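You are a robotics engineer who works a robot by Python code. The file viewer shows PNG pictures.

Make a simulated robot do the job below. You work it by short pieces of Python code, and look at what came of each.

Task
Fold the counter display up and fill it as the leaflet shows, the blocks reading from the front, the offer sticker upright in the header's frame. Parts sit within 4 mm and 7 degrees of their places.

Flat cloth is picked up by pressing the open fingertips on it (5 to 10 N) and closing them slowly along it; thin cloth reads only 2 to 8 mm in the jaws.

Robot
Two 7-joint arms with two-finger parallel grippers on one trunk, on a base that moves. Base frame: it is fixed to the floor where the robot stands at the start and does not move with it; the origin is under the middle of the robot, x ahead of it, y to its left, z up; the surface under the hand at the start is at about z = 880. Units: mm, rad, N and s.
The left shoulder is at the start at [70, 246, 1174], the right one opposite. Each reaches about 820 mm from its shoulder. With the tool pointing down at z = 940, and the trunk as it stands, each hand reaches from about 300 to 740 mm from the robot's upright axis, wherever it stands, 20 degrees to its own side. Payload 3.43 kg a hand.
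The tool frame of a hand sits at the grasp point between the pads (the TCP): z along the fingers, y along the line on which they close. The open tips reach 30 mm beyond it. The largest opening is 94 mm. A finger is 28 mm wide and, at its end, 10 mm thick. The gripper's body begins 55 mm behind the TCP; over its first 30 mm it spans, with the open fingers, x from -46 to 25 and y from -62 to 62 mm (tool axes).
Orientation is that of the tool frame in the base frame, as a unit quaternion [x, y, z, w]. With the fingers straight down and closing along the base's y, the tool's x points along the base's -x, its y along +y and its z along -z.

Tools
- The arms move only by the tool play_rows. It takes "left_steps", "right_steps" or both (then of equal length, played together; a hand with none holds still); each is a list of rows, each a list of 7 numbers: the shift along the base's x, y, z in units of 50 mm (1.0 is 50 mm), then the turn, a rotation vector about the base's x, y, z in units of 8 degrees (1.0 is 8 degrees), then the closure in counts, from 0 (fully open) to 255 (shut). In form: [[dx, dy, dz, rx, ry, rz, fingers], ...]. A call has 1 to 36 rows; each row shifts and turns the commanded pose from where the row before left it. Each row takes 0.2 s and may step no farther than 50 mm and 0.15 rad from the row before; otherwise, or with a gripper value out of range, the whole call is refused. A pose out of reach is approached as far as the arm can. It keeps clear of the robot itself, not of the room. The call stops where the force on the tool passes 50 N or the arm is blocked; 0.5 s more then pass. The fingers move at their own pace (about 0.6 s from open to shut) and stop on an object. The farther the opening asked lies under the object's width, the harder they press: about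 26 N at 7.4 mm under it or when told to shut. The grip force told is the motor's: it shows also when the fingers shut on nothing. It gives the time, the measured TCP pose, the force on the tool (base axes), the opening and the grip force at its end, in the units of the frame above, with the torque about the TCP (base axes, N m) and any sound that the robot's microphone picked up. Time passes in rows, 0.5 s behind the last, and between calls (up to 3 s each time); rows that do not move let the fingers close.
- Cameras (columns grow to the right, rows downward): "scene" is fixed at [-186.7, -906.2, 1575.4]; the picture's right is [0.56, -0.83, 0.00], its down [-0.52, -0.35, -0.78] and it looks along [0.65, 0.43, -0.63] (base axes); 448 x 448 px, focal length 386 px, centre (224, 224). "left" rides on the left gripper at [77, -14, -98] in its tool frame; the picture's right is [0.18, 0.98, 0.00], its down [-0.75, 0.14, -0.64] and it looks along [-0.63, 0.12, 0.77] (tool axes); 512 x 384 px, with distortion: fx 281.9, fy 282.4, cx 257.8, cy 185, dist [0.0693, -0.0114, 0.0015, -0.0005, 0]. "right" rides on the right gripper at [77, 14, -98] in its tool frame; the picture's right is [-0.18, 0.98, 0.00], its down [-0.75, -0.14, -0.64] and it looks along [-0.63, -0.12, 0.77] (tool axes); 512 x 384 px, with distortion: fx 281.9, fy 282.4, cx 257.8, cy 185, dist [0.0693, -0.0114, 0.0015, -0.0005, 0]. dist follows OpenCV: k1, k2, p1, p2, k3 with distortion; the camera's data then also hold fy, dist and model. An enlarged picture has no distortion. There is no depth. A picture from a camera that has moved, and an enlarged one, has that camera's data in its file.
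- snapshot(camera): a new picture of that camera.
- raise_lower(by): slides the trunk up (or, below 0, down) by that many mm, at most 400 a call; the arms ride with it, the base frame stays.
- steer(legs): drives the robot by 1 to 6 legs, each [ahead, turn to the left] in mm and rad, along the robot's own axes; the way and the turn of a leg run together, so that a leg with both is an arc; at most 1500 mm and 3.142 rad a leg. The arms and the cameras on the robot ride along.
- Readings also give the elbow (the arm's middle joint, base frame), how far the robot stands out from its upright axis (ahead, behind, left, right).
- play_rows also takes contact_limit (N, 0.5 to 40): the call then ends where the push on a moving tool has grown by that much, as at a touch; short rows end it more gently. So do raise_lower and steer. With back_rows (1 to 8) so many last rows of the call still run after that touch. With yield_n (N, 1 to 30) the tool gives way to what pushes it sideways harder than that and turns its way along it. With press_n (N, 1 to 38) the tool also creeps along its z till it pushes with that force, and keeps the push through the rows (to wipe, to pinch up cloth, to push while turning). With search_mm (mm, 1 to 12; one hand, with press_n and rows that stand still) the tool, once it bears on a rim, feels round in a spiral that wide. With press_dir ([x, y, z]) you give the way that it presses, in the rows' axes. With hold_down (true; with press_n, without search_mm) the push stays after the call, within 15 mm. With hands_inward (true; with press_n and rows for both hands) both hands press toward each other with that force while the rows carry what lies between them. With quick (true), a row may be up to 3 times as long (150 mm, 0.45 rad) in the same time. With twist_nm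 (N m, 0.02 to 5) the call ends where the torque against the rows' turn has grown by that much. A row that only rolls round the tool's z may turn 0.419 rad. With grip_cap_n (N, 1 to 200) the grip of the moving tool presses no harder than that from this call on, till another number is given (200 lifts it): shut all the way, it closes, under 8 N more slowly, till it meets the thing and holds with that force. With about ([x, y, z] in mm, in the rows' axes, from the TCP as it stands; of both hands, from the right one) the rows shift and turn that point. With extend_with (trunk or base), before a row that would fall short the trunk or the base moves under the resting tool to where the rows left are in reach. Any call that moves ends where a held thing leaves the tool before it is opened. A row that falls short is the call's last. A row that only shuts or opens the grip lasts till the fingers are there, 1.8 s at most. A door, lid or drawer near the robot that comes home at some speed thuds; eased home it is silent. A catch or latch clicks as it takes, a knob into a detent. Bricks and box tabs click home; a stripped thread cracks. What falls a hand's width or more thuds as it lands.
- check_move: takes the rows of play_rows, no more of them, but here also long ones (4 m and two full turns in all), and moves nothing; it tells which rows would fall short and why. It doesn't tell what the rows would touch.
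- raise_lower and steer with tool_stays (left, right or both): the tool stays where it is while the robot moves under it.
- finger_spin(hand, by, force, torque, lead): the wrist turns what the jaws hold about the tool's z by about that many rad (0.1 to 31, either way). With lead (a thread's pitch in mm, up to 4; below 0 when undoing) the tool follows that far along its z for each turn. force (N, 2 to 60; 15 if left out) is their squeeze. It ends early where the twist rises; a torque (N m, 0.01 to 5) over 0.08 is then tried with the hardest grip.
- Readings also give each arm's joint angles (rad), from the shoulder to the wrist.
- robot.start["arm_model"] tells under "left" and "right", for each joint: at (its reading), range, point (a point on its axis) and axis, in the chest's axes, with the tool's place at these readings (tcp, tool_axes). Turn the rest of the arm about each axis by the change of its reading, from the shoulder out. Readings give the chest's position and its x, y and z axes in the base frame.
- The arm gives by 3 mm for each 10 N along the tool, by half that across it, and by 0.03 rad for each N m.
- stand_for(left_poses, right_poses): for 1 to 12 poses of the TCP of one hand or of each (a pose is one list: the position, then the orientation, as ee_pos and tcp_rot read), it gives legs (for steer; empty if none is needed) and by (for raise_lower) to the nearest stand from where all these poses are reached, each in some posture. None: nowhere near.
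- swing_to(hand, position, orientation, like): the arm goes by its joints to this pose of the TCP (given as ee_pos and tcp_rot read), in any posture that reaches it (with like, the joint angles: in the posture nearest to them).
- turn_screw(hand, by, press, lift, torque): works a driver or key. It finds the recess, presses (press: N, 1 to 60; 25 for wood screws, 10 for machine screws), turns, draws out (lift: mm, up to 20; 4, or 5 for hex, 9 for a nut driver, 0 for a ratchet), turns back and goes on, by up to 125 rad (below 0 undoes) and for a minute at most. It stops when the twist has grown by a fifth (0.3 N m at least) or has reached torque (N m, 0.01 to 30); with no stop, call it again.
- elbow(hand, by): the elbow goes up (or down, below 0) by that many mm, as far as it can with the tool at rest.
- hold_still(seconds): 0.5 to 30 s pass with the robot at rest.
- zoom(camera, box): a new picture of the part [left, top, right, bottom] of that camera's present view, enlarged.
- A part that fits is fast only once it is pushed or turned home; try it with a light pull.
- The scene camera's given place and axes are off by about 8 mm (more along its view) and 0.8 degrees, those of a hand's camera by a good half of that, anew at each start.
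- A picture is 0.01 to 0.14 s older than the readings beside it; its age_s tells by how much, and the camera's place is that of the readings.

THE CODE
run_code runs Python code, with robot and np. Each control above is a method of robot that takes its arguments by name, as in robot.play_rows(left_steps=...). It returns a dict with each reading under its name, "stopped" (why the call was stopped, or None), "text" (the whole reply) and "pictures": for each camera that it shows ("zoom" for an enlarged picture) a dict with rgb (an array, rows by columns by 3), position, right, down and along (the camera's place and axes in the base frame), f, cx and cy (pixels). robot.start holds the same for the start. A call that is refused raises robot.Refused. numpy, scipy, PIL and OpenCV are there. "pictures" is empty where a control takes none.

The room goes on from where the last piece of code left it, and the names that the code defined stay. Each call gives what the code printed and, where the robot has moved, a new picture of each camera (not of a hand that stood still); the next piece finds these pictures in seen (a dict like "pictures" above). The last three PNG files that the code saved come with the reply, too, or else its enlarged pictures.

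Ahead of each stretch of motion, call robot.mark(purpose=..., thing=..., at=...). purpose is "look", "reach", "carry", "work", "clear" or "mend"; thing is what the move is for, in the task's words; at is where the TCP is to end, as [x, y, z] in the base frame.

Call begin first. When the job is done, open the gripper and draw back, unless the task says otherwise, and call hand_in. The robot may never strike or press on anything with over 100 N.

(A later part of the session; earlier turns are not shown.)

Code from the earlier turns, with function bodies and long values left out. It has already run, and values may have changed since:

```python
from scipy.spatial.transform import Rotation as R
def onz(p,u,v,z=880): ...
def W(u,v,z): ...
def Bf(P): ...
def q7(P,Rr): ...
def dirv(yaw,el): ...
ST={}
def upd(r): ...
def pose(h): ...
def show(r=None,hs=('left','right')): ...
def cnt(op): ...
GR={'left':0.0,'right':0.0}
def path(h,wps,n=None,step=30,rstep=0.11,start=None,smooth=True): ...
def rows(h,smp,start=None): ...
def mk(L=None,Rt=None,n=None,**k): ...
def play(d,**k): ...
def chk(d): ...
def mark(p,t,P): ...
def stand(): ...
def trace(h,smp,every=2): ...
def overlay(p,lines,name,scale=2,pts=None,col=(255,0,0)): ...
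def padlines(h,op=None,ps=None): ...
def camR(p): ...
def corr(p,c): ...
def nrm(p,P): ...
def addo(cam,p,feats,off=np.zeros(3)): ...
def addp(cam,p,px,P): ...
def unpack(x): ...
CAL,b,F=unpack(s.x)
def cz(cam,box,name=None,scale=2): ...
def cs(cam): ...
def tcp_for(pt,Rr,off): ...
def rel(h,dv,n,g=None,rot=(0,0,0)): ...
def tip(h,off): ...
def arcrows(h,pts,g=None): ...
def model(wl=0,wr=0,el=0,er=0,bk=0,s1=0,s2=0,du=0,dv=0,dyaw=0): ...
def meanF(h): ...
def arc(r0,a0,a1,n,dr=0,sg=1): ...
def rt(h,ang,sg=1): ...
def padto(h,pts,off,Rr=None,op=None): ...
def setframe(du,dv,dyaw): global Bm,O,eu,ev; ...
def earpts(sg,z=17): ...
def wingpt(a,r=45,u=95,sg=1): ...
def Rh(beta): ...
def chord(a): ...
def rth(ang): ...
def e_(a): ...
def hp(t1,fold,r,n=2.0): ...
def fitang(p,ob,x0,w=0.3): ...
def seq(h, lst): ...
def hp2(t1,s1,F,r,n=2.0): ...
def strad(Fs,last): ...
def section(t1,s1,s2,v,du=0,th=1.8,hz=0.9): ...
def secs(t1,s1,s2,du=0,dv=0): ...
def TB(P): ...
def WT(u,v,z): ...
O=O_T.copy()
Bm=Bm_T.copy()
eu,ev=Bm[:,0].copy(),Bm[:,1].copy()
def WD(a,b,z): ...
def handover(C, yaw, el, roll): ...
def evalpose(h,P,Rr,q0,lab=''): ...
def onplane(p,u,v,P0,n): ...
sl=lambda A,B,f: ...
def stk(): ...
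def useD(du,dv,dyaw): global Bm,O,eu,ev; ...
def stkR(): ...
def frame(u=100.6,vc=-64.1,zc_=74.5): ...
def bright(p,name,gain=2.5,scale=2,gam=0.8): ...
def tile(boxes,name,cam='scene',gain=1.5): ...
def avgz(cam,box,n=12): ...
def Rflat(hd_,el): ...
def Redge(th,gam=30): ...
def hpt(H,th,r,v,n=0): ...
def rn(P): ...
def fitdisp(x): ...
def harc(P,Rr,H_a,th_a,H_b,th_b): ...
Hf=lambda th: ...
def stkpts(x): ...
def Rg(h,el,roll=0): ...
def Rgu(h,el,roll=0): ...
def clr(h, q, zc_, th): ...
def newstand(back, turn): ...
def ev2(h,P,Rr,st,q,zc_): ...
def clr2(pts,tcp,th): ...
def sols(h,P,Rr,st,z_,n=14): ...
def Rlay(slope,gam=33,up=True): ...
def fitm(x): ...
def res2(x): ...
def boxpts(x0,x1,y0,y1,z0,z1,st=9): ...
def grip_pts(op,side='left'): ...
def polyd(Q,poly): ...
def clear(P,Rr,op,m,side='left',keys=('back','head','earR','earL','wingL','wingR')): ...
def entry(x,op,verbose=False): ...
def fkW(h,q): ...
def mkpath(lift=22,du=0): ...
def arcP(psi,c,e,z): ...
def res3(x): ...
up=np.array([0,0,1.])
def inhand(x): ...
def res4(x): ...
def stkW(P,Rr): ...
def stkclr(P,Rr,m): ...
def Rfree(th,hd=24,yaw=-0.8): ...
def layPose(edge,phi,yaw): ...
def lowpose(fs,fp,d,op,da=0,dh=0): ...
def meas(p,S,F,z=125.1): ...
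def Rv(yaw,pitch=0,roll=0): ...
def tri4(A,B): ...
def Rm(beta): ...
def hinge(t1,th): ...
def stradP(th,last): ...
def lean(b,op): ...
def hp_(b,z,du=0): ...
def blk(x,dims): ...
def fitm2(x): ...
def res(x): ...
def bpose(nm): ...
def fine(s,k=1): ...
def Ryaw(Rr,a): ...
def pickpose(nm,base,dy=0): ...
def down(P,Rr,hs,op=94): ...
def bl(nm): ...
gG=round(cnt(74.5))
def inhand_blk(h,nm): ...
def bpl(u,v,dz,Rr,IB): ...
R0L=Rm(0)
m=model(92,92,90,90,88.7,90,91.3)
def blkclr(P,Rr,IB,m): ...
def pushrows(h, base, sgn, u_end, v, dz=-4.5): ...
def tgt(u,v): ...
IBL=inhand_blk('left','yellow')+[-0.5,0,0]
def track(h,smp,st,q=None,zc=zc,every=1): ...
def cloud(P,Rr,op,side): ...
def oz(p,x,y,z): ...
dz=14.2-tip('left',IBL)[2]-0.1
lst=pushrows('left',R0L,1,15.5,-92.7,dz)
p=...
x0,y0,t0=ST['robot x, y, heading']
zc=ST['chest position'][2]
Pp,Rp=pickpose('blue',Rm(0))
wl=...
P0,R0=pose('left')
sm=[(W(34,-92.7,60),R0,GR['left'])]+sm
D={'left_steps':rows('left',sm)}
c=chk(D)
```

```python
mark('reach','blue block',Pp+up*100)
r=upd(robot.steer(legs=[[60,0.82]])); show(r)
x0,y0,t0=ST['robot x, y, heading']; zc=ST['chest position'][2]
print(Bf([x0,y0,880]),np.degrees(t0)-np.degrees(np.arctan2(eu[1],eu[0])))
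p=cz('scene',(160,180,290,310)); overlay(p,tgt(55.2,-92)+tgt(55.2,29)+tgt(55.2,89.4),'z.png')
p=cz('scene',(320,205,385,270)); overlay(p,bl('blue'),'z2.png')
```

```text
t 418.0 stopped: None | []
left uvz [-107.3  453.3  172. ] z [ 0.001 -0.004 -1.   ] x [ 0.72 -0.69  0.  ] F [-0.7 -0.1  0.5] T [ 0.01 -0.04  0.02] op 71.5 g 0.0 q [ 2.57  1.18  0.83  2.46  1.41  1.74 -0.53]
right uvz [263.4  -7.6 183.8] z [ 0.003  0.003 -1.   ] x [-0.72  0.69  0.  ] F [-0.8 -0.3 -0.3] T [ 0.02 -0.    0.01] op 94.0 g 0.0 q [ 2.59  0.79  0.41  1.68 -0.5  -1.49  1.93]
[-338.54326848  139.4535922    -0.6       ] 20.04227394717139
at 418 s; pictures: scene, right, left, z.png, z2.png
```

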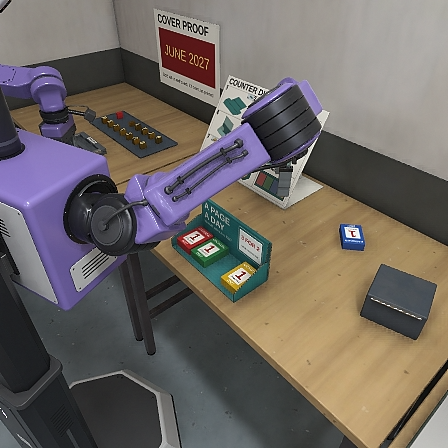

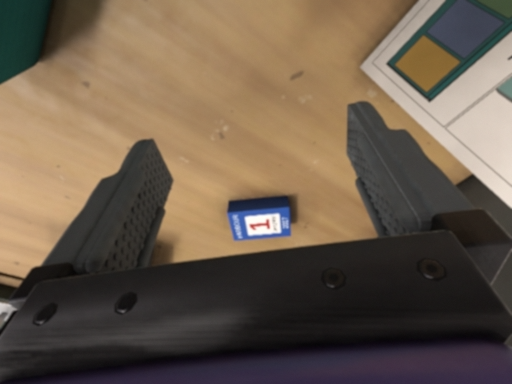

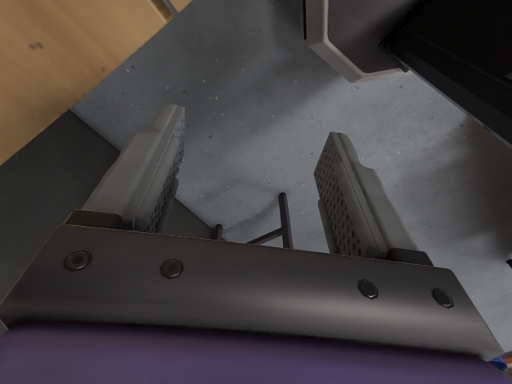

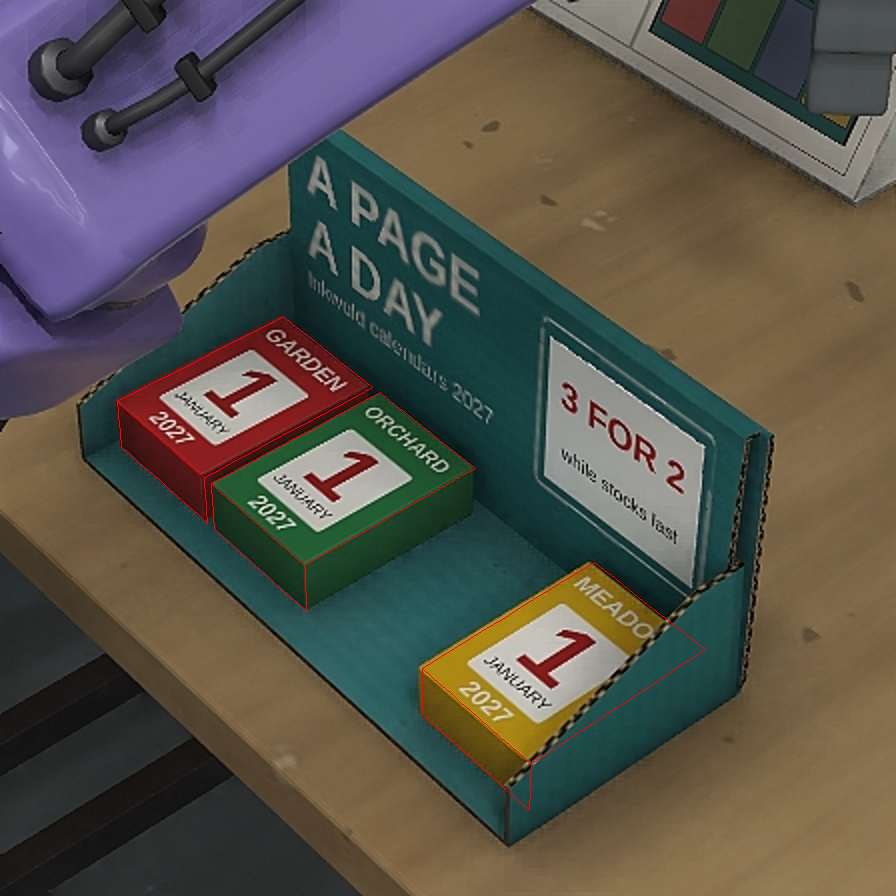

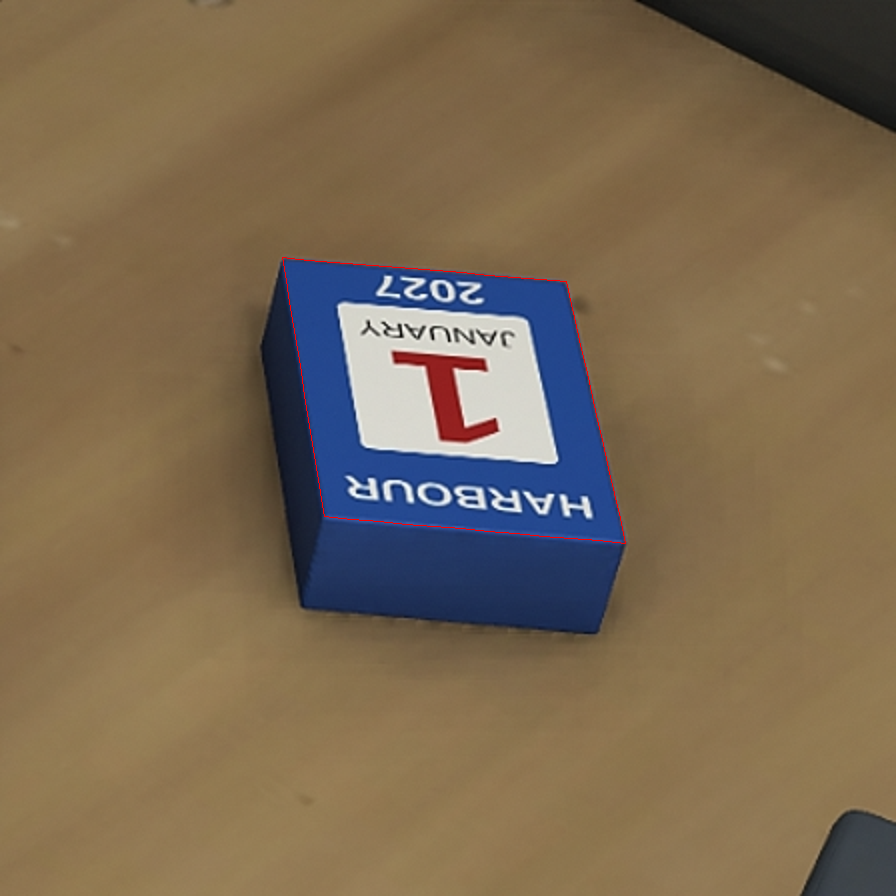

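```python
p=cz('right',(200,170,320,260)); overlay(p,bl('blue'),'r0.png')
sm=path('right',[(W(360,-132,135),Rp,94),(Pp+up*45,Rp,94)],step=30)
D={'right_steps':rows('right',sm+[sm[-1]])}
c=chk(D)
sm2=path('right',[(W(360,-132,135),Rp,94),(Pp+up*45,Rp,94),(Pp,Rp,94)],step=30); c2=chk({'right_steps':rows('right',sm2)})
if 'every row is in reach' in c['text'] and 'every row is in reach' in c2['text']:
    mark('reach','blue block',Pp+up*45)
    r=play(D)
    p=cs('right'); overlay(p,bl('blue'),'r.png')
```

```text
9 rows: every row is in reach
10 rows: every row is in reach
t 420.4 stopped: None | []
right uvz [ 385.9 -166.6   80.6] z [ 0.001  0.002 -1.   ] x [-0.67  0.74  0.  ] F [ 0.4 -0.7 -1. ] T [-0.01 -0.   -0.02] op 94.0 g 0.1 q [ 2.06  0.83  0.46  0.94 -0.41 -1.46  1.41]
at 420 s; pictures: scene, right, r0.png, r.png
```

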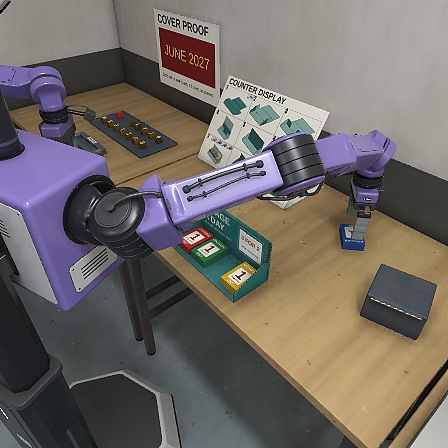

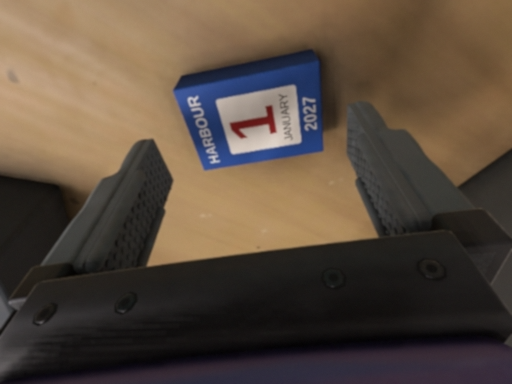

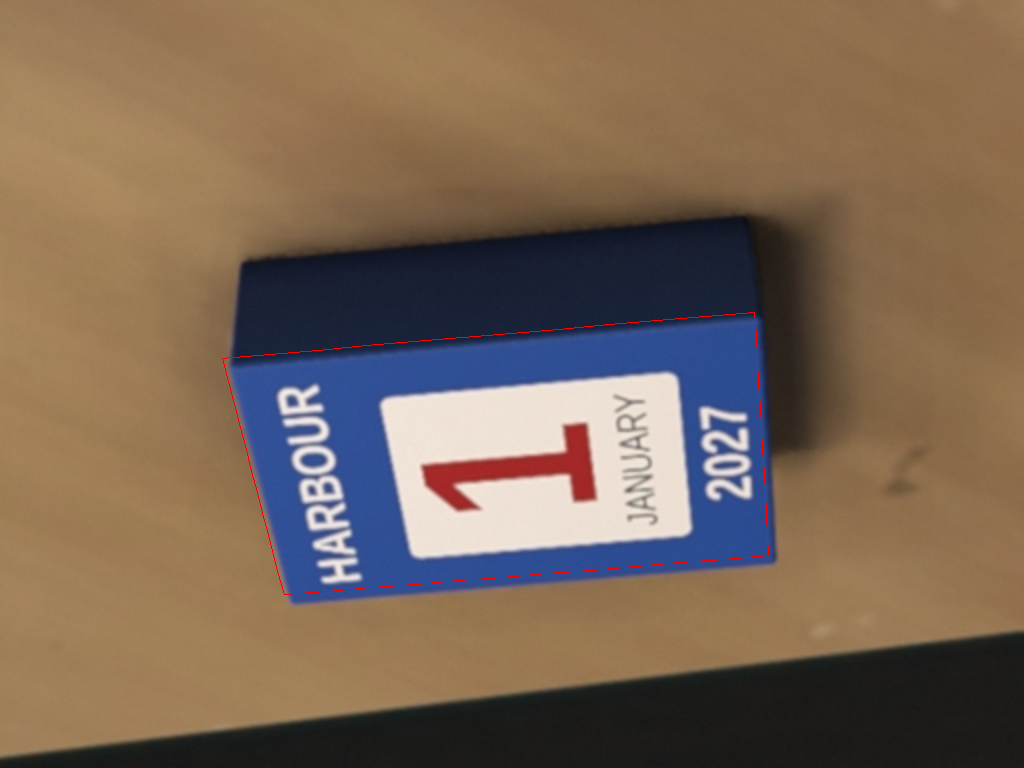

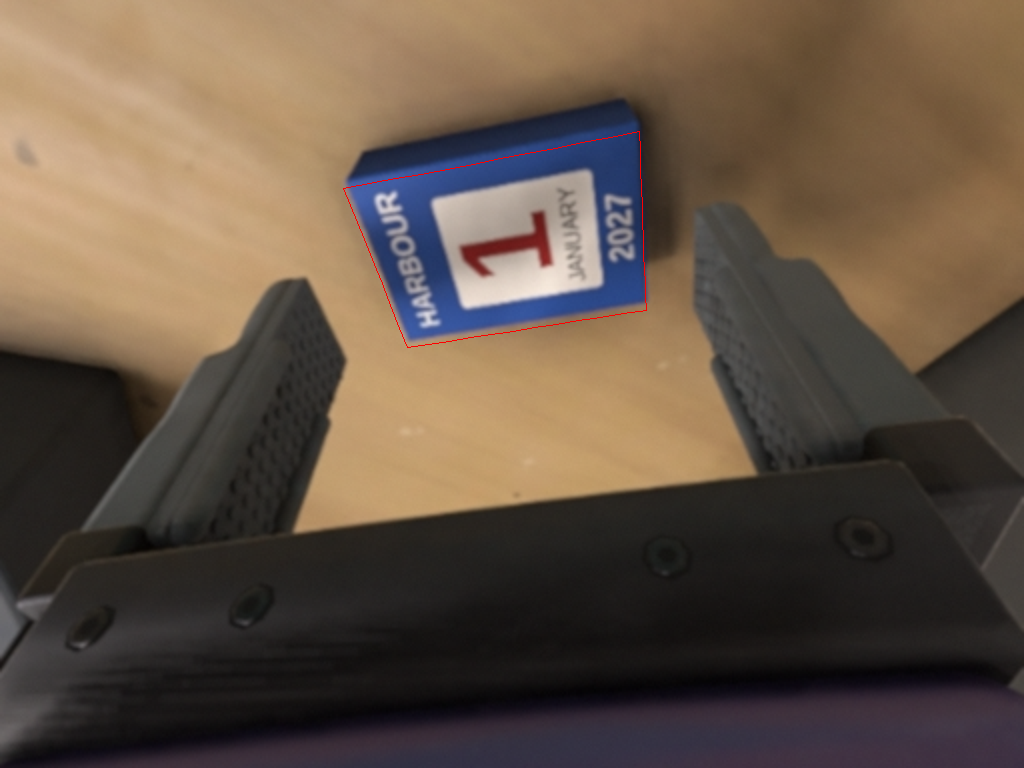

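```python
C=np.array([oz(p,x,y,22.4) for x,y in[(346,183),(639,129),(646,303),(409,339)]]); print(C,C.mean(0))
Pg=Pp+ (W(C.mean(0)[0],C.mean(0)[1],36.4)-Pp)*0.6
mark('reach','blue block',Pg)
P0,R0=pose('right')
lst=[(P0+(Pg-P0)*f,Rp,94) for f in(0.4,0.75,0.95,1,1)]
rw=seq('right',lst); rw+=[[0,0,0,0,0,0,float(gG)]]*2
r=play({'right_steps':rw})
p=cs('right'); overlay(p,bl('blue'),'r.png')
print(inhand_blk('right','blue'))
```

```text
[[ 340.7 -171.    22.4]
 [ 398.9 -119.1   22.4]
 [ 434.9 -158.5   22.4]
 [ 376.8 -210.3   22.4]] [ 387.825 -164.725   22.4  ]
t 423.1 stopped: None | ['left_mean force: [-0.14, 0.07, 0.1]', 'right_mean force: [-0.18, 0.08, -0.05]']
right uvz [ 390.4 -165.    36.4] z [-0.002  0.001 -1.   ] x [-0.67  0.74  0.  ] F [-0.2 -0.5  0.2] T [-0.05  0.02  0.01] op 79.6 g 16.0 q [ 1.93  0.81  0.5   0.88 -0.42 -1.39  1.36]
[-0.08778945  0.         25.50237371]
at 423 s; pictures: scene, right, r.png
```

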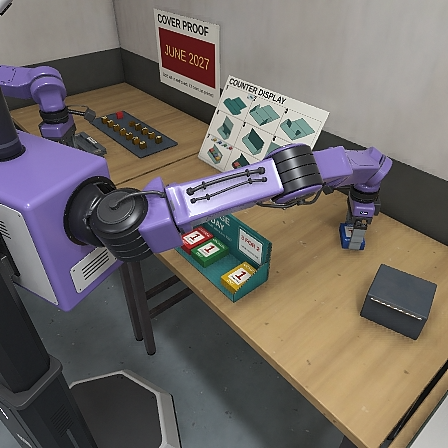

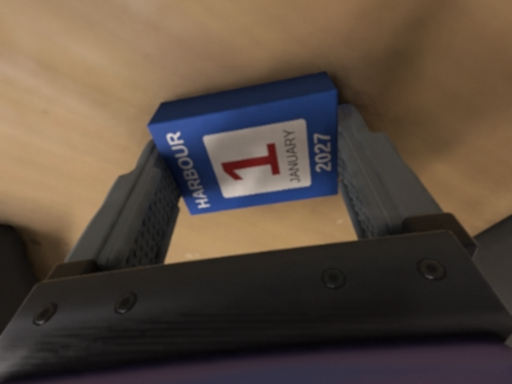

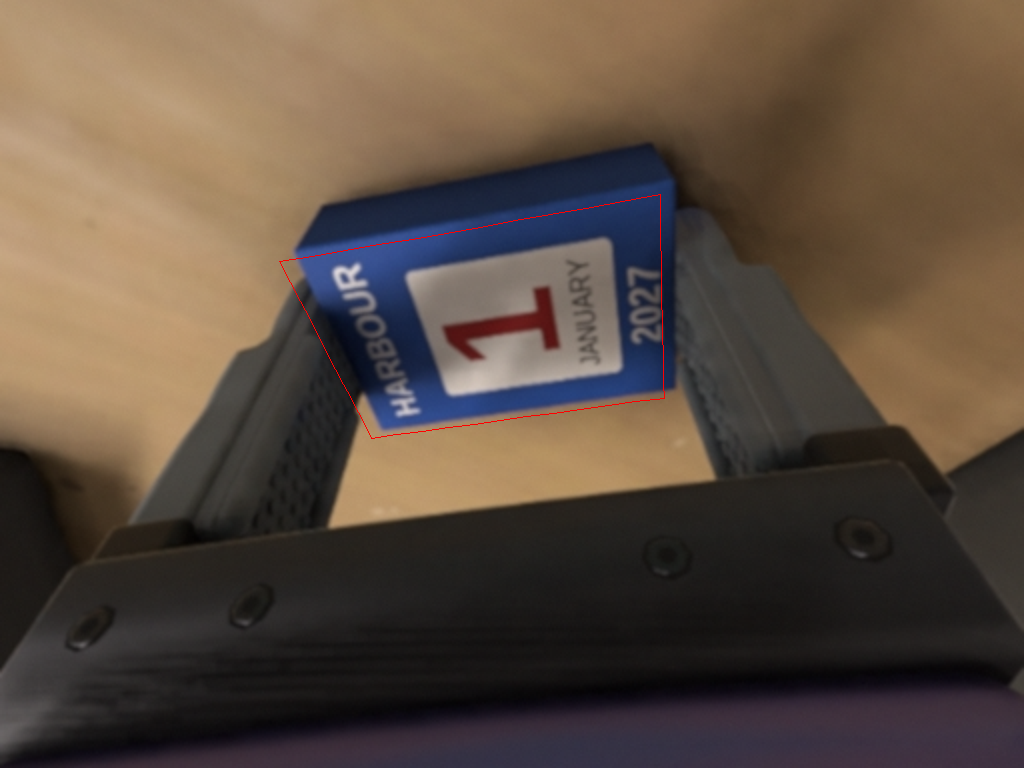

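```python
C=np.array([onz(p,x/2,y/2,O[2]+22.4) for x,y in[(297,251),(675,180),(676,387),(383,428)]])
P0,R0=pose('right'); Ct=R0.inv().apply(C-P0); print(np.round(Ct,1),np.round(Ct.mean(0),2))
RB=Rm(0); IBB=np.array([1.2,0,25.5])
poses=[(W(27,-31,130),RB),(W(32,-31,40),RB),(W(23,-31,55),R.from_rotvec(Bm@np.array([0,-np.radians(20),0]))*RB),(W(39,-31,53),R.from_rotvec(Bm@np.array([0,-np.radians(20),0]))*RB)]
for back,turn in [(60,-0.4),(60,-0.55),(60,-0.7),(100,-0.4),(150,-0.3),(200,0)]:
    st=newstand(back,turn); out=[]
    for P_,R_ in poses:
        s=sols('right',P_,R_,st,zc,6); out.append((round(s[0][0],2),np.round(s[0][1],1).tolist()) if s else None)
    print(back,turn,np.round(Bf([st[0],st[1],880])),out)
```

```text
[[ 29.2 -37.5  14.1]
 [ 30.1  40.   14. ]
 [-24.4  40.4  13.9]
 [-24.6 -37.5  14. ]] [ 2.61  1.36 14.  ]
60 -0.4 [-397.  131.   -1.] [(np.float64(0.47), [1.5, 0.8, 1.7, 2.0, -0.9, -2.1, 0.3]), (np.float64(0.51), [1.4, 0.8, 1.6, 2.0, -1.2, -1.9, 0.2]), (np.float64(0.23), [1.2, 0.9, 1.7, 2.3, 0.4, 1.8, 2.3]), (np.float64(0.29), [1.2, 0.9, 1.8, 2.2, 0.4, 1.8, 2.2])]
60 -0.55 [-398.  135.   -1.] [(np.float64(0.63), [1.8, 0.6, 1.4, 1.9, 1.1, 1.8, 2.1]), (np.float64(0.66), [1.7, 0.6, 1.3, 1.9, 1.1, 1.6, 2.2]), (np.float64(0.37), [1.3, 0.7, 1.7, 2.1, 0.5, 1.8, 2.2]), (np.float64(0.43), [1.1, 0.7, 1.9, 2.1, -1.6, -1.9, 0.2])]
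60 -0.7 [-397.  139.   -1.] [(np.float64(0.61), [2.2, 0.2, 0.9, 1.7, 1.9, 1.3, 2.0]), (np.float64(0.56), [2.0, 0.2, 0.9, 1.7, -0.8, -1.1, -0.4]), (np.float64(0.51), [1.5, 0.5, 1.5, 2.0, 0.7, 1.6, 2.3]), (np.float64(0.57), [1.7, 0.5, 1.3, 1.9, 0.8, 1.4, 2.4])]
100 -0.4 [-437.  125.   -1.] [(np.float64(0.64), [1.8, 0.7, 1.4, 1.9, 1.1, 1.9, 2.1]), (np.float64(0.67), [1.9, 0.6, 1.0, 1.8, -1.0, -1.4, -0.1]), (np.float64(0.38), [1.5, 0.9, 1.5, 2.1, -1.5, -1.6, 0.2]), (np.float64(0.44), [1.3, 0.8, 1.7, 2.1, 0.5, 1.8, 2.2])]
150 -0.3 [-485.  110.   -1.] [(np.float64(0.74), [1.6, 0.8, 1.7, 1.8, 0.9, 2.0, 1.9]), (np.float64(0.78), [1.7, 0.7, 1.2, 1.7, 1.2, 1.5, 2.1]), (np.float64(0.48), [1.3, 0.9, 1.7, 2.0, 0.5, 1.7, 2.2]), (np.float64(0.54), [1.4, 0.9, 1.6, 2.0, -1.6, -1.7, 0.1])]
200 0 [-526.   71.   -1.] [(np.float64(0.64), [1.7, 1.1, 1.5, 1.9, 1.0, 1.9, 2.0]), (np.float64(0.67), [1.5, 1.1, 1.5, 1.8, -1.1, -1.7, 0.1]), (np.float64(0.38), [1.6, 1.2, 1.4, 2.1, 0.7, 1.6, 2.4]), (np.float64(0.44), [1.2, 1.2, 1.7, 2.1, 0.6, 1.7, 2.3])]
at 423 s; pictures: none, as the robot has not moved
```

```python
P0,R0=pose('right')
wr=[(P0+up*30,R0),(W(365,-162,130),Ryaw(R0,18)),(W(270,-140,175),Ryaw(R0,75)),(W(165,-110,182),RB)]
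sm=path('right',wr,step=30,rstep=0.125)
D={'right_steps':rows('right',sm)}
q=track('right',sm,(x0,y0,t0),zc=zc,every=3)
c=chk(D)
if 'every row is in reach' in c['text']:
    mark('carry','blue block to the tray',sm[-1][0])
    r=play(D)
```

```text
0 [ 390. -165.   65.] e 0.0 m 0.86 [ 1.99  0.81  0.49  0.9  -0.41 -1.44  1.39] elbow [  70. -187.  353.]
3 [ 361. -161.  134.] e 0.0 m 0.77 [ 2.2   0.98  0.62  1.13 -0.59 -1.64  1.26] elbow [  37. -231.  376.]
6 [ 328. -155.  157.] e 0.0 m 0.77 [ 2.2   1.17  0.88  1.34 -0.74 -1.85  1.14] elbow [  12. -269.  355.]
9 [ 292. -146.  171.] e 0.0 m 0.77 [ 2.2   1.3   1.01  1.53 -0.76 -1.99  0.95] elbow [  -9. -292.  339.]
12 [ 257. -137.  176.] e 0.0 m 0.77 [ 2.2   1.4   1.08  1.7  -0.75 -2.08  0.73] elbow [ -28. -308.  324.]
15 [ 223. -127.  180.] e 0.0 m 0.66 [ 2.17  1.49  1.16  1.86 -0.72 -2.16  0.5 ] elbow [ -45. -320.  310.]
18 [ 188. -117.  182.] e 0.0 m 0.51 [ 2.08  1.57  1.3   2.   -0.68 -2.23  0.26] elbow [ -62. -330.  299.]
20 [ 165. -110.  182.] e 0.0 m 0.42 [ 1.94  1.61  1.45  2.1  -0.65 -2.25  0.09] elbow [ -72. -335.  295.]
21 rows: every row is in reach
t 427.9 stopped: None | []
right uvz [ 165.  -110.8  182.9] z [ 0.007  0.002 -1.   ] x [ 0. -1. -0.] F [-0.2 -0.2 -1.3] T [-0.02 -0.01  0.01] op 79.6 g 15.0 q [ 2.72  1.65  0.7   2.1  -0.63 -2.33  0.14]
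at 428 s; pictures: scene, right
```

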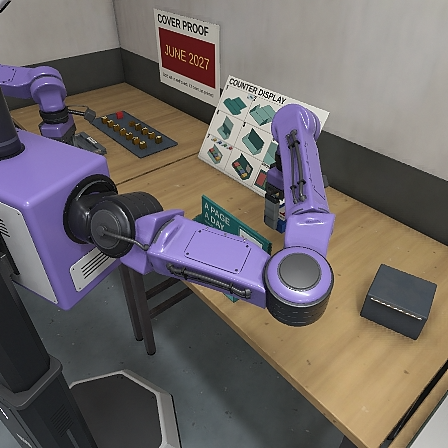

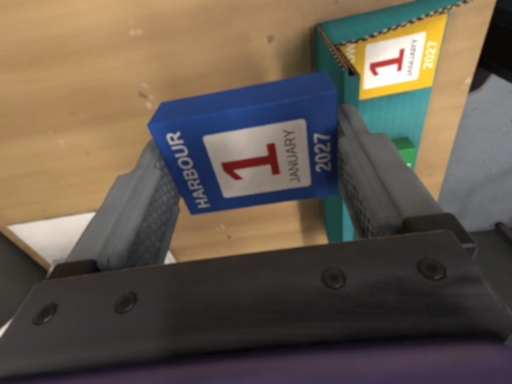

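```python
P0,R0=pose('right')
mark('carry','blue block to the tray (base turns back under the hand)',P0)
r=upd(robot.steer(legs=[[-60,-0.62]],tool_stays='right')); show(r)
x0,y0,t0=ST['robot x, y, heading']; zc=ST['chest position'][2]
print(Bf([x0,y0,880]),np.degrees(t0)-np.degrees(np.arctan2(eu[1],eu[0])))
```

```text
t 433.7 stopped: None | []
left uvz [-26.2 262.1 171.1] z [ 0.001 -0.005 -1.   ] x [ 0.19 -0.98  0.01] F [0.1 0.3 0.7] T [-0.   -0.03  0.01] op 71.5 g 0.1 q [ 2.57  1.18  0.82  2.46  1.4   1.74 -0.53]
right uvz [ 168.3 -105.1  182.7] z [-0.002  0.004 -1.   ] x [ 0.02 -1.   -0.  ] F [ 0.3  0.2 -1.2] T [0.04 0.02 0.  ] op 79.6 g 16.1 q [ 2.    0.23  1.05  1.08 -0.47 -1.73 -0.6 ]
[-397.14571308  130.54048456   -0.6       ] -14.564376878730332
at 434 s; pictures: scene, right, left
```

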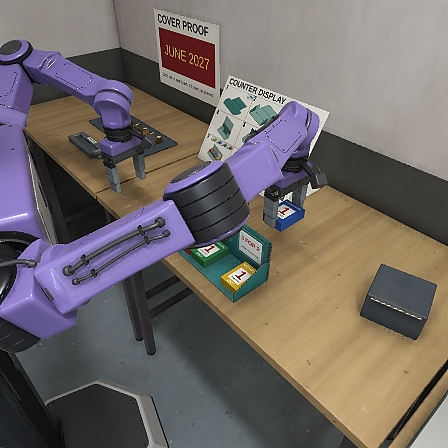

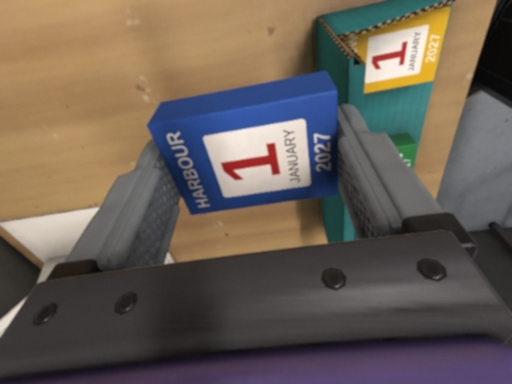

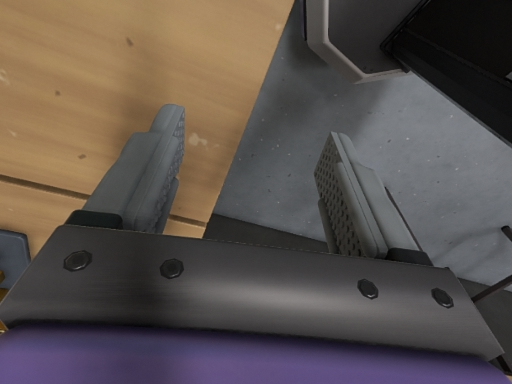

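```python
IBB=np.array([1.5,0,25.5])
wr=[(W(90,-68,184),RB),(W(32,-40,176),RB),(W(22,-31,140),RB),(bpl(26,-31.6,58,RB,IBB),RB),(bpl(29,-31.6,30,RB,IBB),RB)]
sm=path('right',wr,step=27)
for a in sm: print(np.round(Bf(a[0])),clear(a[0],a[1],80,m,'right'),blkclr(a[0],a[1],IBB,m))
D={'right_steps':rows('right',sm+[sm[-1]])}
c=chk(D)
if 'every row is in reach' in c['text']:
    mark('carry','blue block over the gap in the tray',sm[-1][0])
    r=play(D); print(tip('right',IBB))
    p=cs('right'); overlay(p,tgt(55.2,-92)+tgt(55.2,29),'r.png')
    ps=cz('scene',(160,180,290,310)); 
    cb=tip('right',IBB); bb=blk([cb[0],cb[1],0,cb[2]-11.5],(79.3,55.5,23))
    overlay(ps,[[bb[k+'t'] for k in('TL','TR','BR','BL','TL')]],'z.png')
```

```text
[145. -94. 184.] {'F': (np.float64(31.8), 'head'), 'B': (np.float64(116.7), 'head')} (24.8, 'head')
[121. -83. 184.] {'F': (np.float64(38.9), 'head'), 'B': (np.float64(117.1), 'head')} (25.1, 'head')
[ 98. -72. 184.] {'F': (np.float64(41.9), 'back'), 'B': (np.float64(117.2), 'head')} (25.2, 'head')
[ 72. -60. 183.] {'F': (np.float64(31.8), 'back'), 'B': (np.float64(116.6), 'head')} (24.6, 'head')
[ 46. -48. 180.] {'F': (np.float64(29.3), 'head'), 'B': (np.float64(113.5), 'head')} (27.5, 'head')
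[ 30. -38. 174.] {'F': (np.float64(31.8), 'head'), 'B': (np.float64(107.8), 'head')} (36.1, 'head')
[ 23. -32. 148.] {'F': (np.float64(29.5), 'head'), 'B': (np.float64(83.3), 'head')} (39.8, 'head')
[ 23. -31. 122.] {'F': (np.float64(23.9), 'head'), 'B': (np.float64(57.8), 'head')} (39.2, 'head')
[ 26. -30.  96.] {'F': (np.float64(20.9), 'head'), 'B': (np.float64(32.4), 'head')} (36.2, 'head')
[ 29. -30.  70.] {'F': (np.float64(18.1), 'head'), 'B': (np.float64(11.8), 'head')} (33.4, 'head')
11 rows: every row is in reach
t 436.3 stopped: None | []
right uvz [ 27.6 -29.7  69. ] z [-0.002 -0.003 -1.   ] x [-0. -1.  0.] F [ 0.1 -0.5 -0.8] T [-0.01  0.04 -0.01] op 79.6 g 15.4 q [ 2.08  0.34  0.94  1.82 -0.82 -1.25 -0.26]
[ 27.53 -31.3   43.5 ]
at 436 s; pictures: scene, right, r.png, z.png
```

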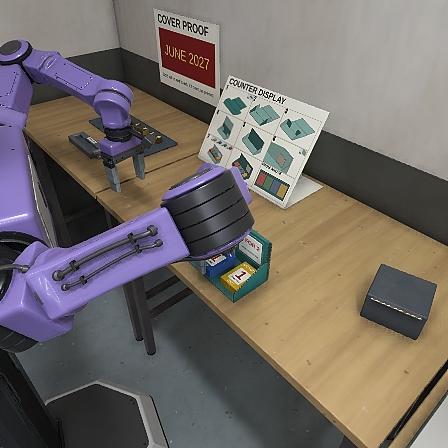

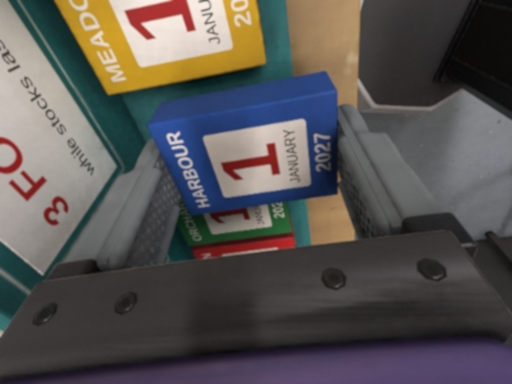

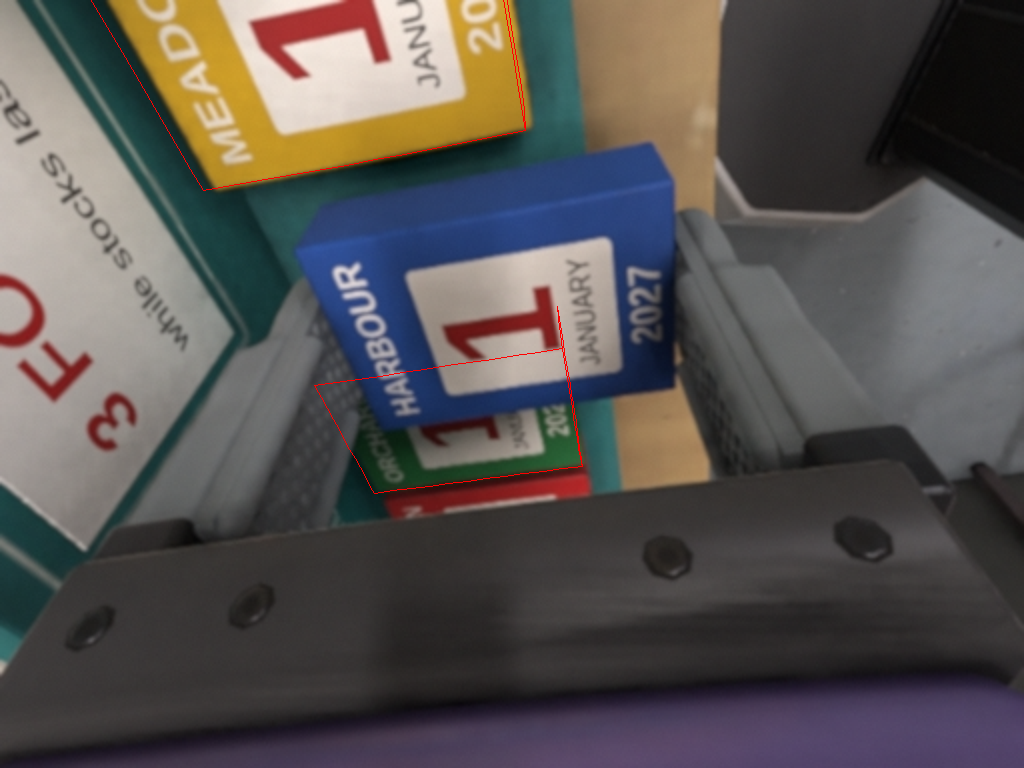

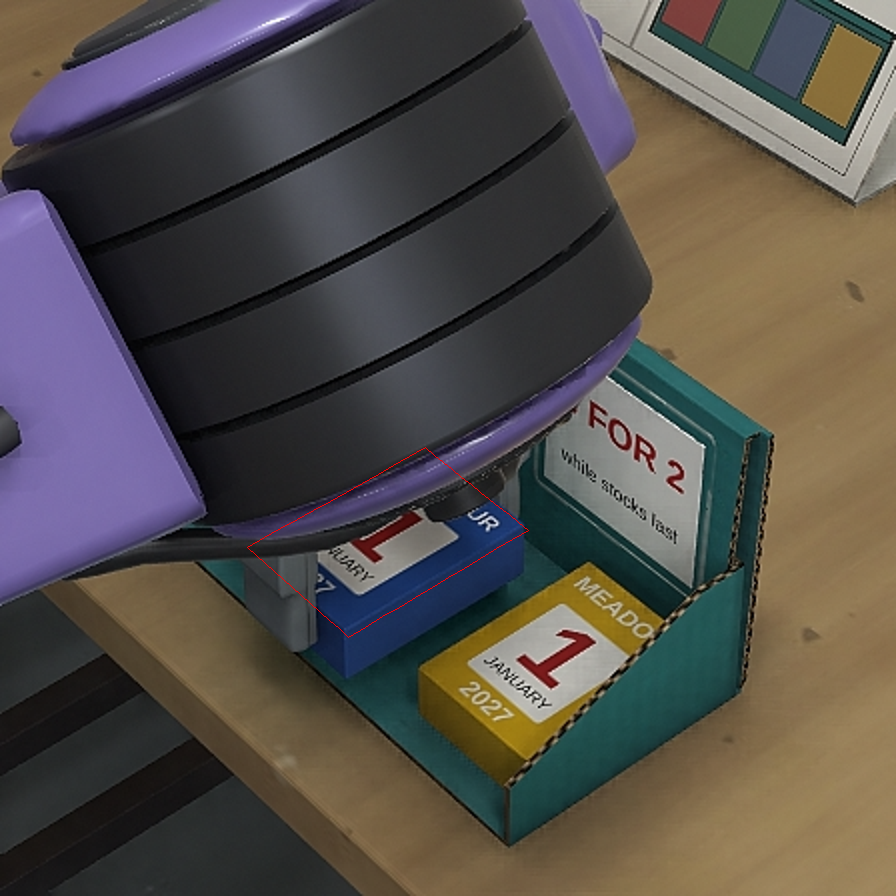

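```python
IBB=np.array([1.3,0,25.5])
Pd=bpl(31.5,-31.5,3.5,RB,IBB)
mark('carry','blue block down into the gap',Pd)
sm=path('right',[(Pd,RB)],n=4)
r=play({'right_steps':rows('right',sm)},contact_limit=8)
print(tip('right',IBB))
p=cs('right'); overlay(p,tgt(55.2,-92)+tgt(55.2,29),'r.png')
```

```text
t 437.8 stopped: None | []
right uvz [ 33.3 -29.7  44.8] z [ 0.004  0.002 -1.   ] x [-0. -1. -0.] F [-0.4  0.2 -1.3] T [ 0.01 -0.02  0.  ] op 79.6 g 15.5 q [ 2.01  0.33  0.92  1.8  -0.89 -1.21 -0.26]
[ 33.39 -30.91  19.3 ]
at 438 s; pictures: scene, right, r.png
```

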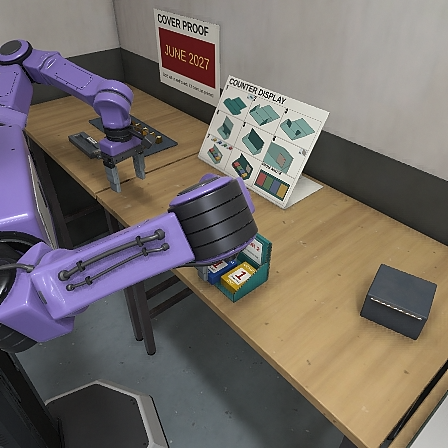

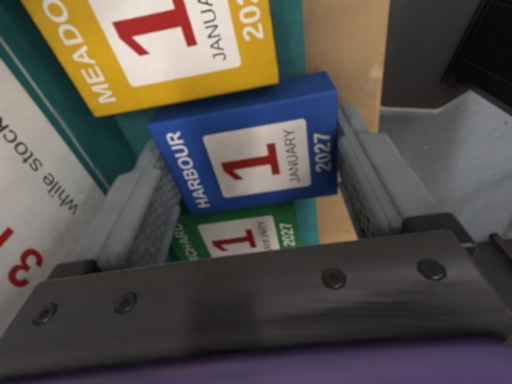

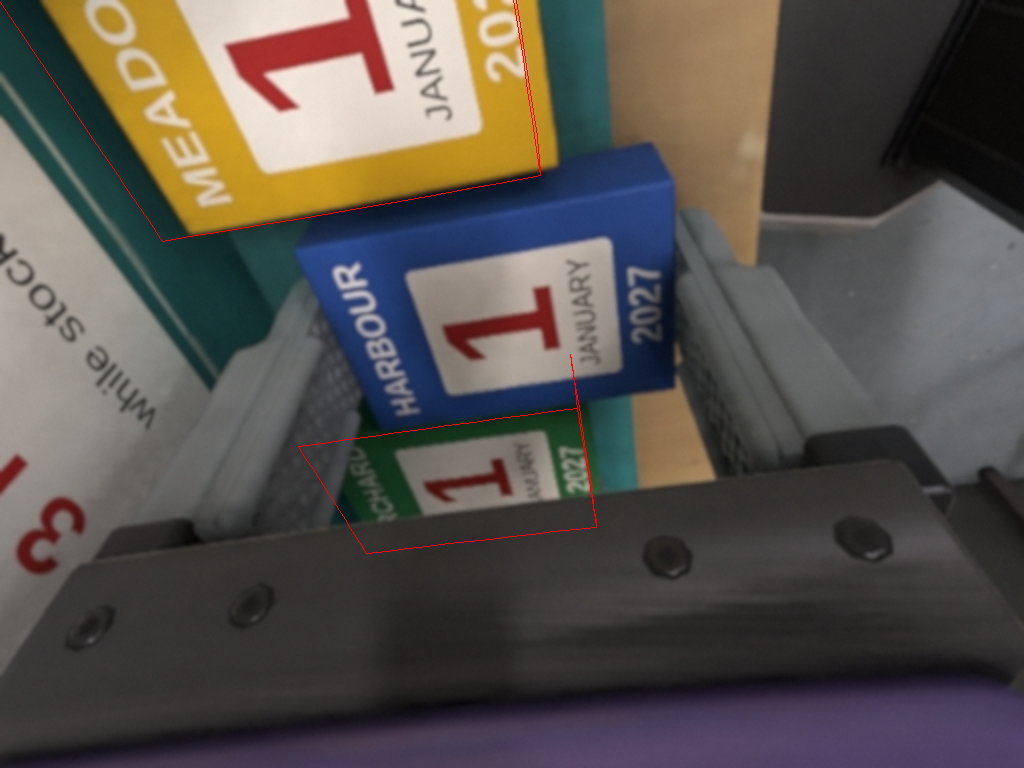

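```python
show(None,('right',))
zt_=tip('right',IBB)[2]+11.5
for nm,x,y,z in [('Y back inner',189,233,25.7),('Y front inner',556,165,25.7),('B1',297,251,zt_),('B2',675,180,zt_),('B3',676,387,zt_),('B4',383,428,zt_),('floor',610,140,2.7),('floor2',637,480,2.7),('green front',597,480,25.7)]: print(nm,oz(p,x,y,z))
ps=cz('scene',(160,180,290,310)); 
cb=tip('right',IBB); bb=blk([cb[0],cb[1],0,cb[2]-11.5],(79.3,55.5,23))
overlay(ps,[[bb[k+'t'] for k in('TL','TR','BR','BL','TL')]]+tgt(55.2,-92),'z.png')
```

```text
right uvz [ 33.3 -29.7  44.8] z [ 0.004  0.002 -1.   ] x [-0. -1. -0.] F [-0.4  0.2 -1.3] T [ 0.01 -0.02  0.  ] op 79.6 g 15.5 q [ 2.01  0.33  0.92  1.8  -0.89 -1.21 -0.26]
Y back inner [ 88.9 -64.8  25.7]
Y front inner [ 12.  -65.5  25.7]
B1 [ 66.5 -59.5  30.8]
B2 [ -9.6 -60.3  30.8]
B3 [-9.8 -6.8 30.8]
B4 [66.8 -6.5 30.8]
floor [ -1.  -59.9   2.7]
floor2 [-1.6 64.5  2.7]
green front [12.9 32.5 25.7]
at 438 s; pictures: z.png
```

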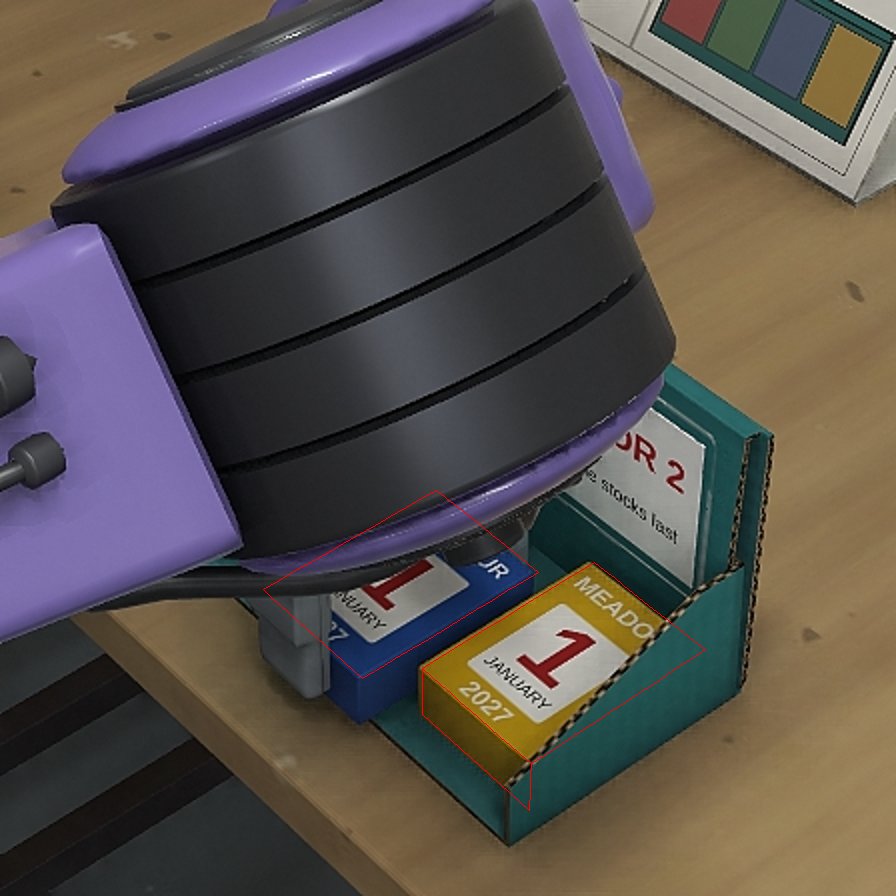

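```python
r=robot.snapshot(camera='right'); print([k for k in r.keys()]); 
if 'right_ee_pos' in r: upd(r); show(None,('right',))
pp=r['pictures']['right']; P0,R0=pose('right'); print(R0.inv().apply(pp['position']-P0), R0.inv().apply(pp['along']))
pc=corr(pp,CAL['right']); print(R0.inv().apply(pc['position']-P0), R0.inv().apply(pc['along']))
dz=14.2-tip('right',IBB)[2]-0.1
lst=pushrows('right',RB,1,15.8,-30.0,dz)
for a in lst: print(np.round(Bf(a[0]),1),a[2],clear(a[0],a[1],a[2],m,'right'))
c=chk({'right_steps':seq('right',lst)})
```

```text
['stopped', 'text', 'taken', 'pictures']
[ 76.66783705  17.30590122 -96.12283051] [-0.63140194 -0.11798452  0.76643666]
[ 77.85951558  19.99004405 -90.99295869] [-0.63720184 -0.10998281  0.76281907]
[ 33.3 -29.9  41.2] 74.4627450980392 {'F': (np.float64(8.2), 'floor'), 'B': (np.float64(6.8), 'head')}
[ 33.3 -30.   39.6] 74.4627450980392 {'F': (np.float64(6.6), 'floor'), 'B': (np.float64(6.8), 'head')}
[ 33.3 -30.   39.6] 74.4627450980392 {'F': (np.float64(6.6), 'floor'), 'B': (np.float64(6.8), 'head')}
[ 33.3 -30.   39.6] 88 {'F': (np.float64(6.6), 'floor'), 'B': (np.float64(6.8), 'head')}
[ 33.3 -30.   39.6] 88 {'F': (np.float64(6.6), 'floor'), 'B': (np.float64(6.8), 'head')}
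[ 30.8 -30.   44.8] 88 {'F': (np.float64(7.2), 'floor'), 'B': (np.float64(14.3), 'head')}
[ 27.6 -30.   49.8] 88 {'F': (np.float64(7.1), 'floor'), 'B': (np.float64(24.2), 'head')}
[ 25.3 -30.   53.5] 88 {'F': (np.float64(6.7), 'floor'), 'B': (np.float64(32.5), 'head')}
[ 23.9 -30.   54.8] 88 {'F': (np.float64(5.5), 'floor'), 'B': (np.float64(38.7), 'head')}
[ 23.7 -30.   53.7] 80 {'F': (np.float64(5.4), 'floor'), 'B': (np.float64(39.4), 'head')}
[ 26.4 -30.   53. ] 72 {'F': (np.float64(6.1), 'floor'), 'B': (np.float64(36.7), 'head')}
[ 30.9 -30.   53. ] 72 {'F': (np.float64(6.1), 'floor'), 'B': (np.float64(32.2), 'head')}
[ 34.8 -30.   53. ] 72 {'F': (np.float64(6.1), 'floor'), 'B': (np.float64(28.3), 'head')}
[ 37.8 -30.   53. ] 72 {'F': (np.float64(6.1), 'floor'), 'B': (np.float64(25.4), 'head')}
[ 39.4 -30.   53. ] 72 {'F': (np.float64(6.1), 'floor'), 'B': (np.float64(23.9), 'head')}
[ 39.4 -30.   53. ] 72 {'F': (np.float64(6.1), 'floor'), 'B': (np.float64(23.9), 'head')}
16 rows: every row is in reach
at 438 s; pictures: scene
```

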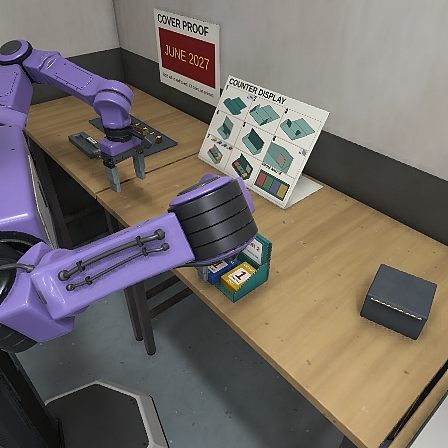

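```python
r=upd(robot.hold_still(seconds=0.5)); show(r,('right',)); print(tip('right',IBB))
pp=robot.snapshot(camera='right')['pictures']['right']; P0,R0=pose('right'); print(R0.inv().apply(pp['position']-P0))
```

```text
t 438.3 stopped: None | ['left_mean force: [0.05, 0.41, 0.38]', 'right_mean force: [0.06, 0.33, -0.8]']
right uvz [ 33.1 -29.6  44.6] z [ 0.004  0.002 -1.   ] x [-0. -1. -0.] F [ 0.1  1.  -1.7] T [ 0.   -0.01  0.  ] op 79.6 g 15.5 q [ 2.01  0.33  0.92  1.8  -0.89 -1.21 -0.26]
[ 33.17 -30.86  19.1 ]
[ 76.64025999  17.20977988 -96.12239086]
at 438 s; pictures: scene
```

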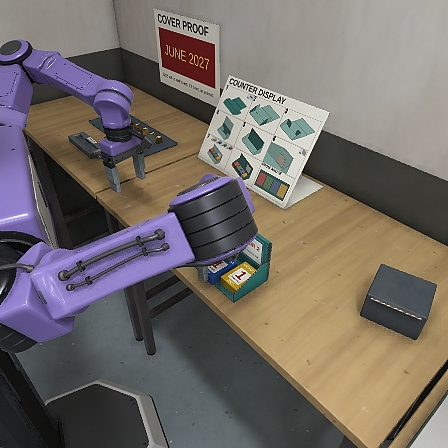

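```python
s0=robot.start; Ps=np.array(s0['right_ee_pos']); Rs=R.from_quat(s0['right_tcp_rot'])
print('start',Rs.inv().apply(s0['pictures']['right']['position']-Ps))
P0,R0=pose('right')
if 'right' in seen: print('seen',R0.inv().apply(seen['right']['position']-P0))
print('p',R0.inv().apply(p['position']-P0))
r=robot.snapshot(camera='right'); print(r['text'],r['taken']); print({k:v for k,v in r['pictures']['right'].items() if k!='rgb'}); print(P0,R0.as_quat())
r=robot.snapshot(camera='left'); PL,RL_=pose('left'); print(RL_.inv().apply(r['pictures']['left']['position']-PL))
ps=cz('scene',(190,245,250,305),'z.png')
```

```text
start [ 78.48191865  12.94971355 -96.33163221]
seen [ 76.64025999  17.20977988 -96.12239086]
p [ 77.90008551  19.76942315 -91.19215834]
taken 
{'position': array([ 316.2, -589. , 1021.1]), 'right': array([-0.8945,  0.4471, -0.0039]), 'down': array([0.3397, 0.685 , 0.6446]), 'along': array([ 0.2908,  0.5752, -0.7645]), 'f': 281.9, 'cx': 257.8, 'cy': 185.0, 'fy': 282.4, 'dist': array([ 0.0693, -0.0114,  0.0015, -0.0005,  0.    ]), 'model': 'radial', 'age_s': 0.028}
[ 354.3 -520.   925.2] [-0.60175634  0.7986766  -0.0009996   0.00199919]
[ 75.40254242 -14.61348196 -98.57196733]
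at 438 s; pictures: z.png
```

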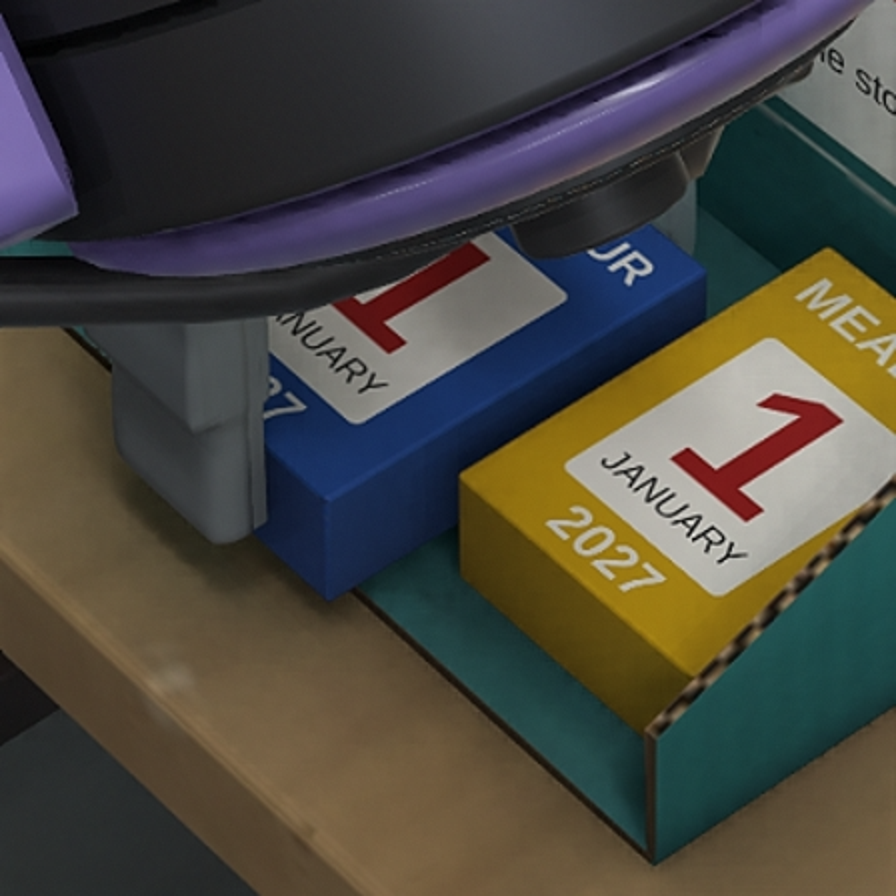

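```python
for z_ in (29.6,30.6):
    print(z_,oz(ps,329,499,z_),oz(ps,705,270,z_),oz(ps,329,601,z_-23))
print('Y',oz(ps,461,474,25.7),oz(ps,830,247,25.7),oz(ps,461,577,2.7))
print('floor',oz(ps,362,588,2.7),oz(ps,645,845,2.7))
```

```text
29.6 [ -6.5 -56.6  29.6] [ 72.1 -56.4  29.6] [ -7.  -56.6   6.6]
30.6 [ -7.1 -57.4  30.6] [ 71.4 -57.2  30.6] [ -7.5 -57.3   7.6]
Y [ 15.  -62.9  25.7] [ 94.1 -62.7  25.7] [ 14.6 -63.4   2.7]
floor [  1.  -55.    2.7] [   1.  -123.5    2.7]
at 438 s; pictures: none, as the robot has not moved
```

```python
dz=14.2-tip('right',IBB)[2]+0.1
lst=pushrows('right',RB,1,15.8,-30.6,dz)
mark('carry','blue block set down and pushed back to its place',lst[-1][0])
r=play({'right_steps':seq('right',lst)})
print(tip('right',(0,36.2,30)))
p=cs('right'); overlay(p,tgt(55.2,-92)+tgt(55.2,29)+tgt(55.2,-31.4),'r.png')
ps=cz('scene',(160,180,290,310)); overlay(ps,tgt(55.2,-31)+tgt(55.2,-91.4),'z.png')
```

```text
t 442.2 stopped: None | []
right uvz [ 38.9 -30.7  51.7] z [ 0.336 -0.003 -0.942] x [-0. -1.  0.] F [0.6 0.2 0.9] T [-0.    0.04  0.  ] op 71.6 g 0.4 q [ 2.13  0.36  0.84  2.02 -1.41 -0.95  0.06]
[ 14.89 -30.61  11.27]
at 442 s; pictures: scene, right, r.png, z.png
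```

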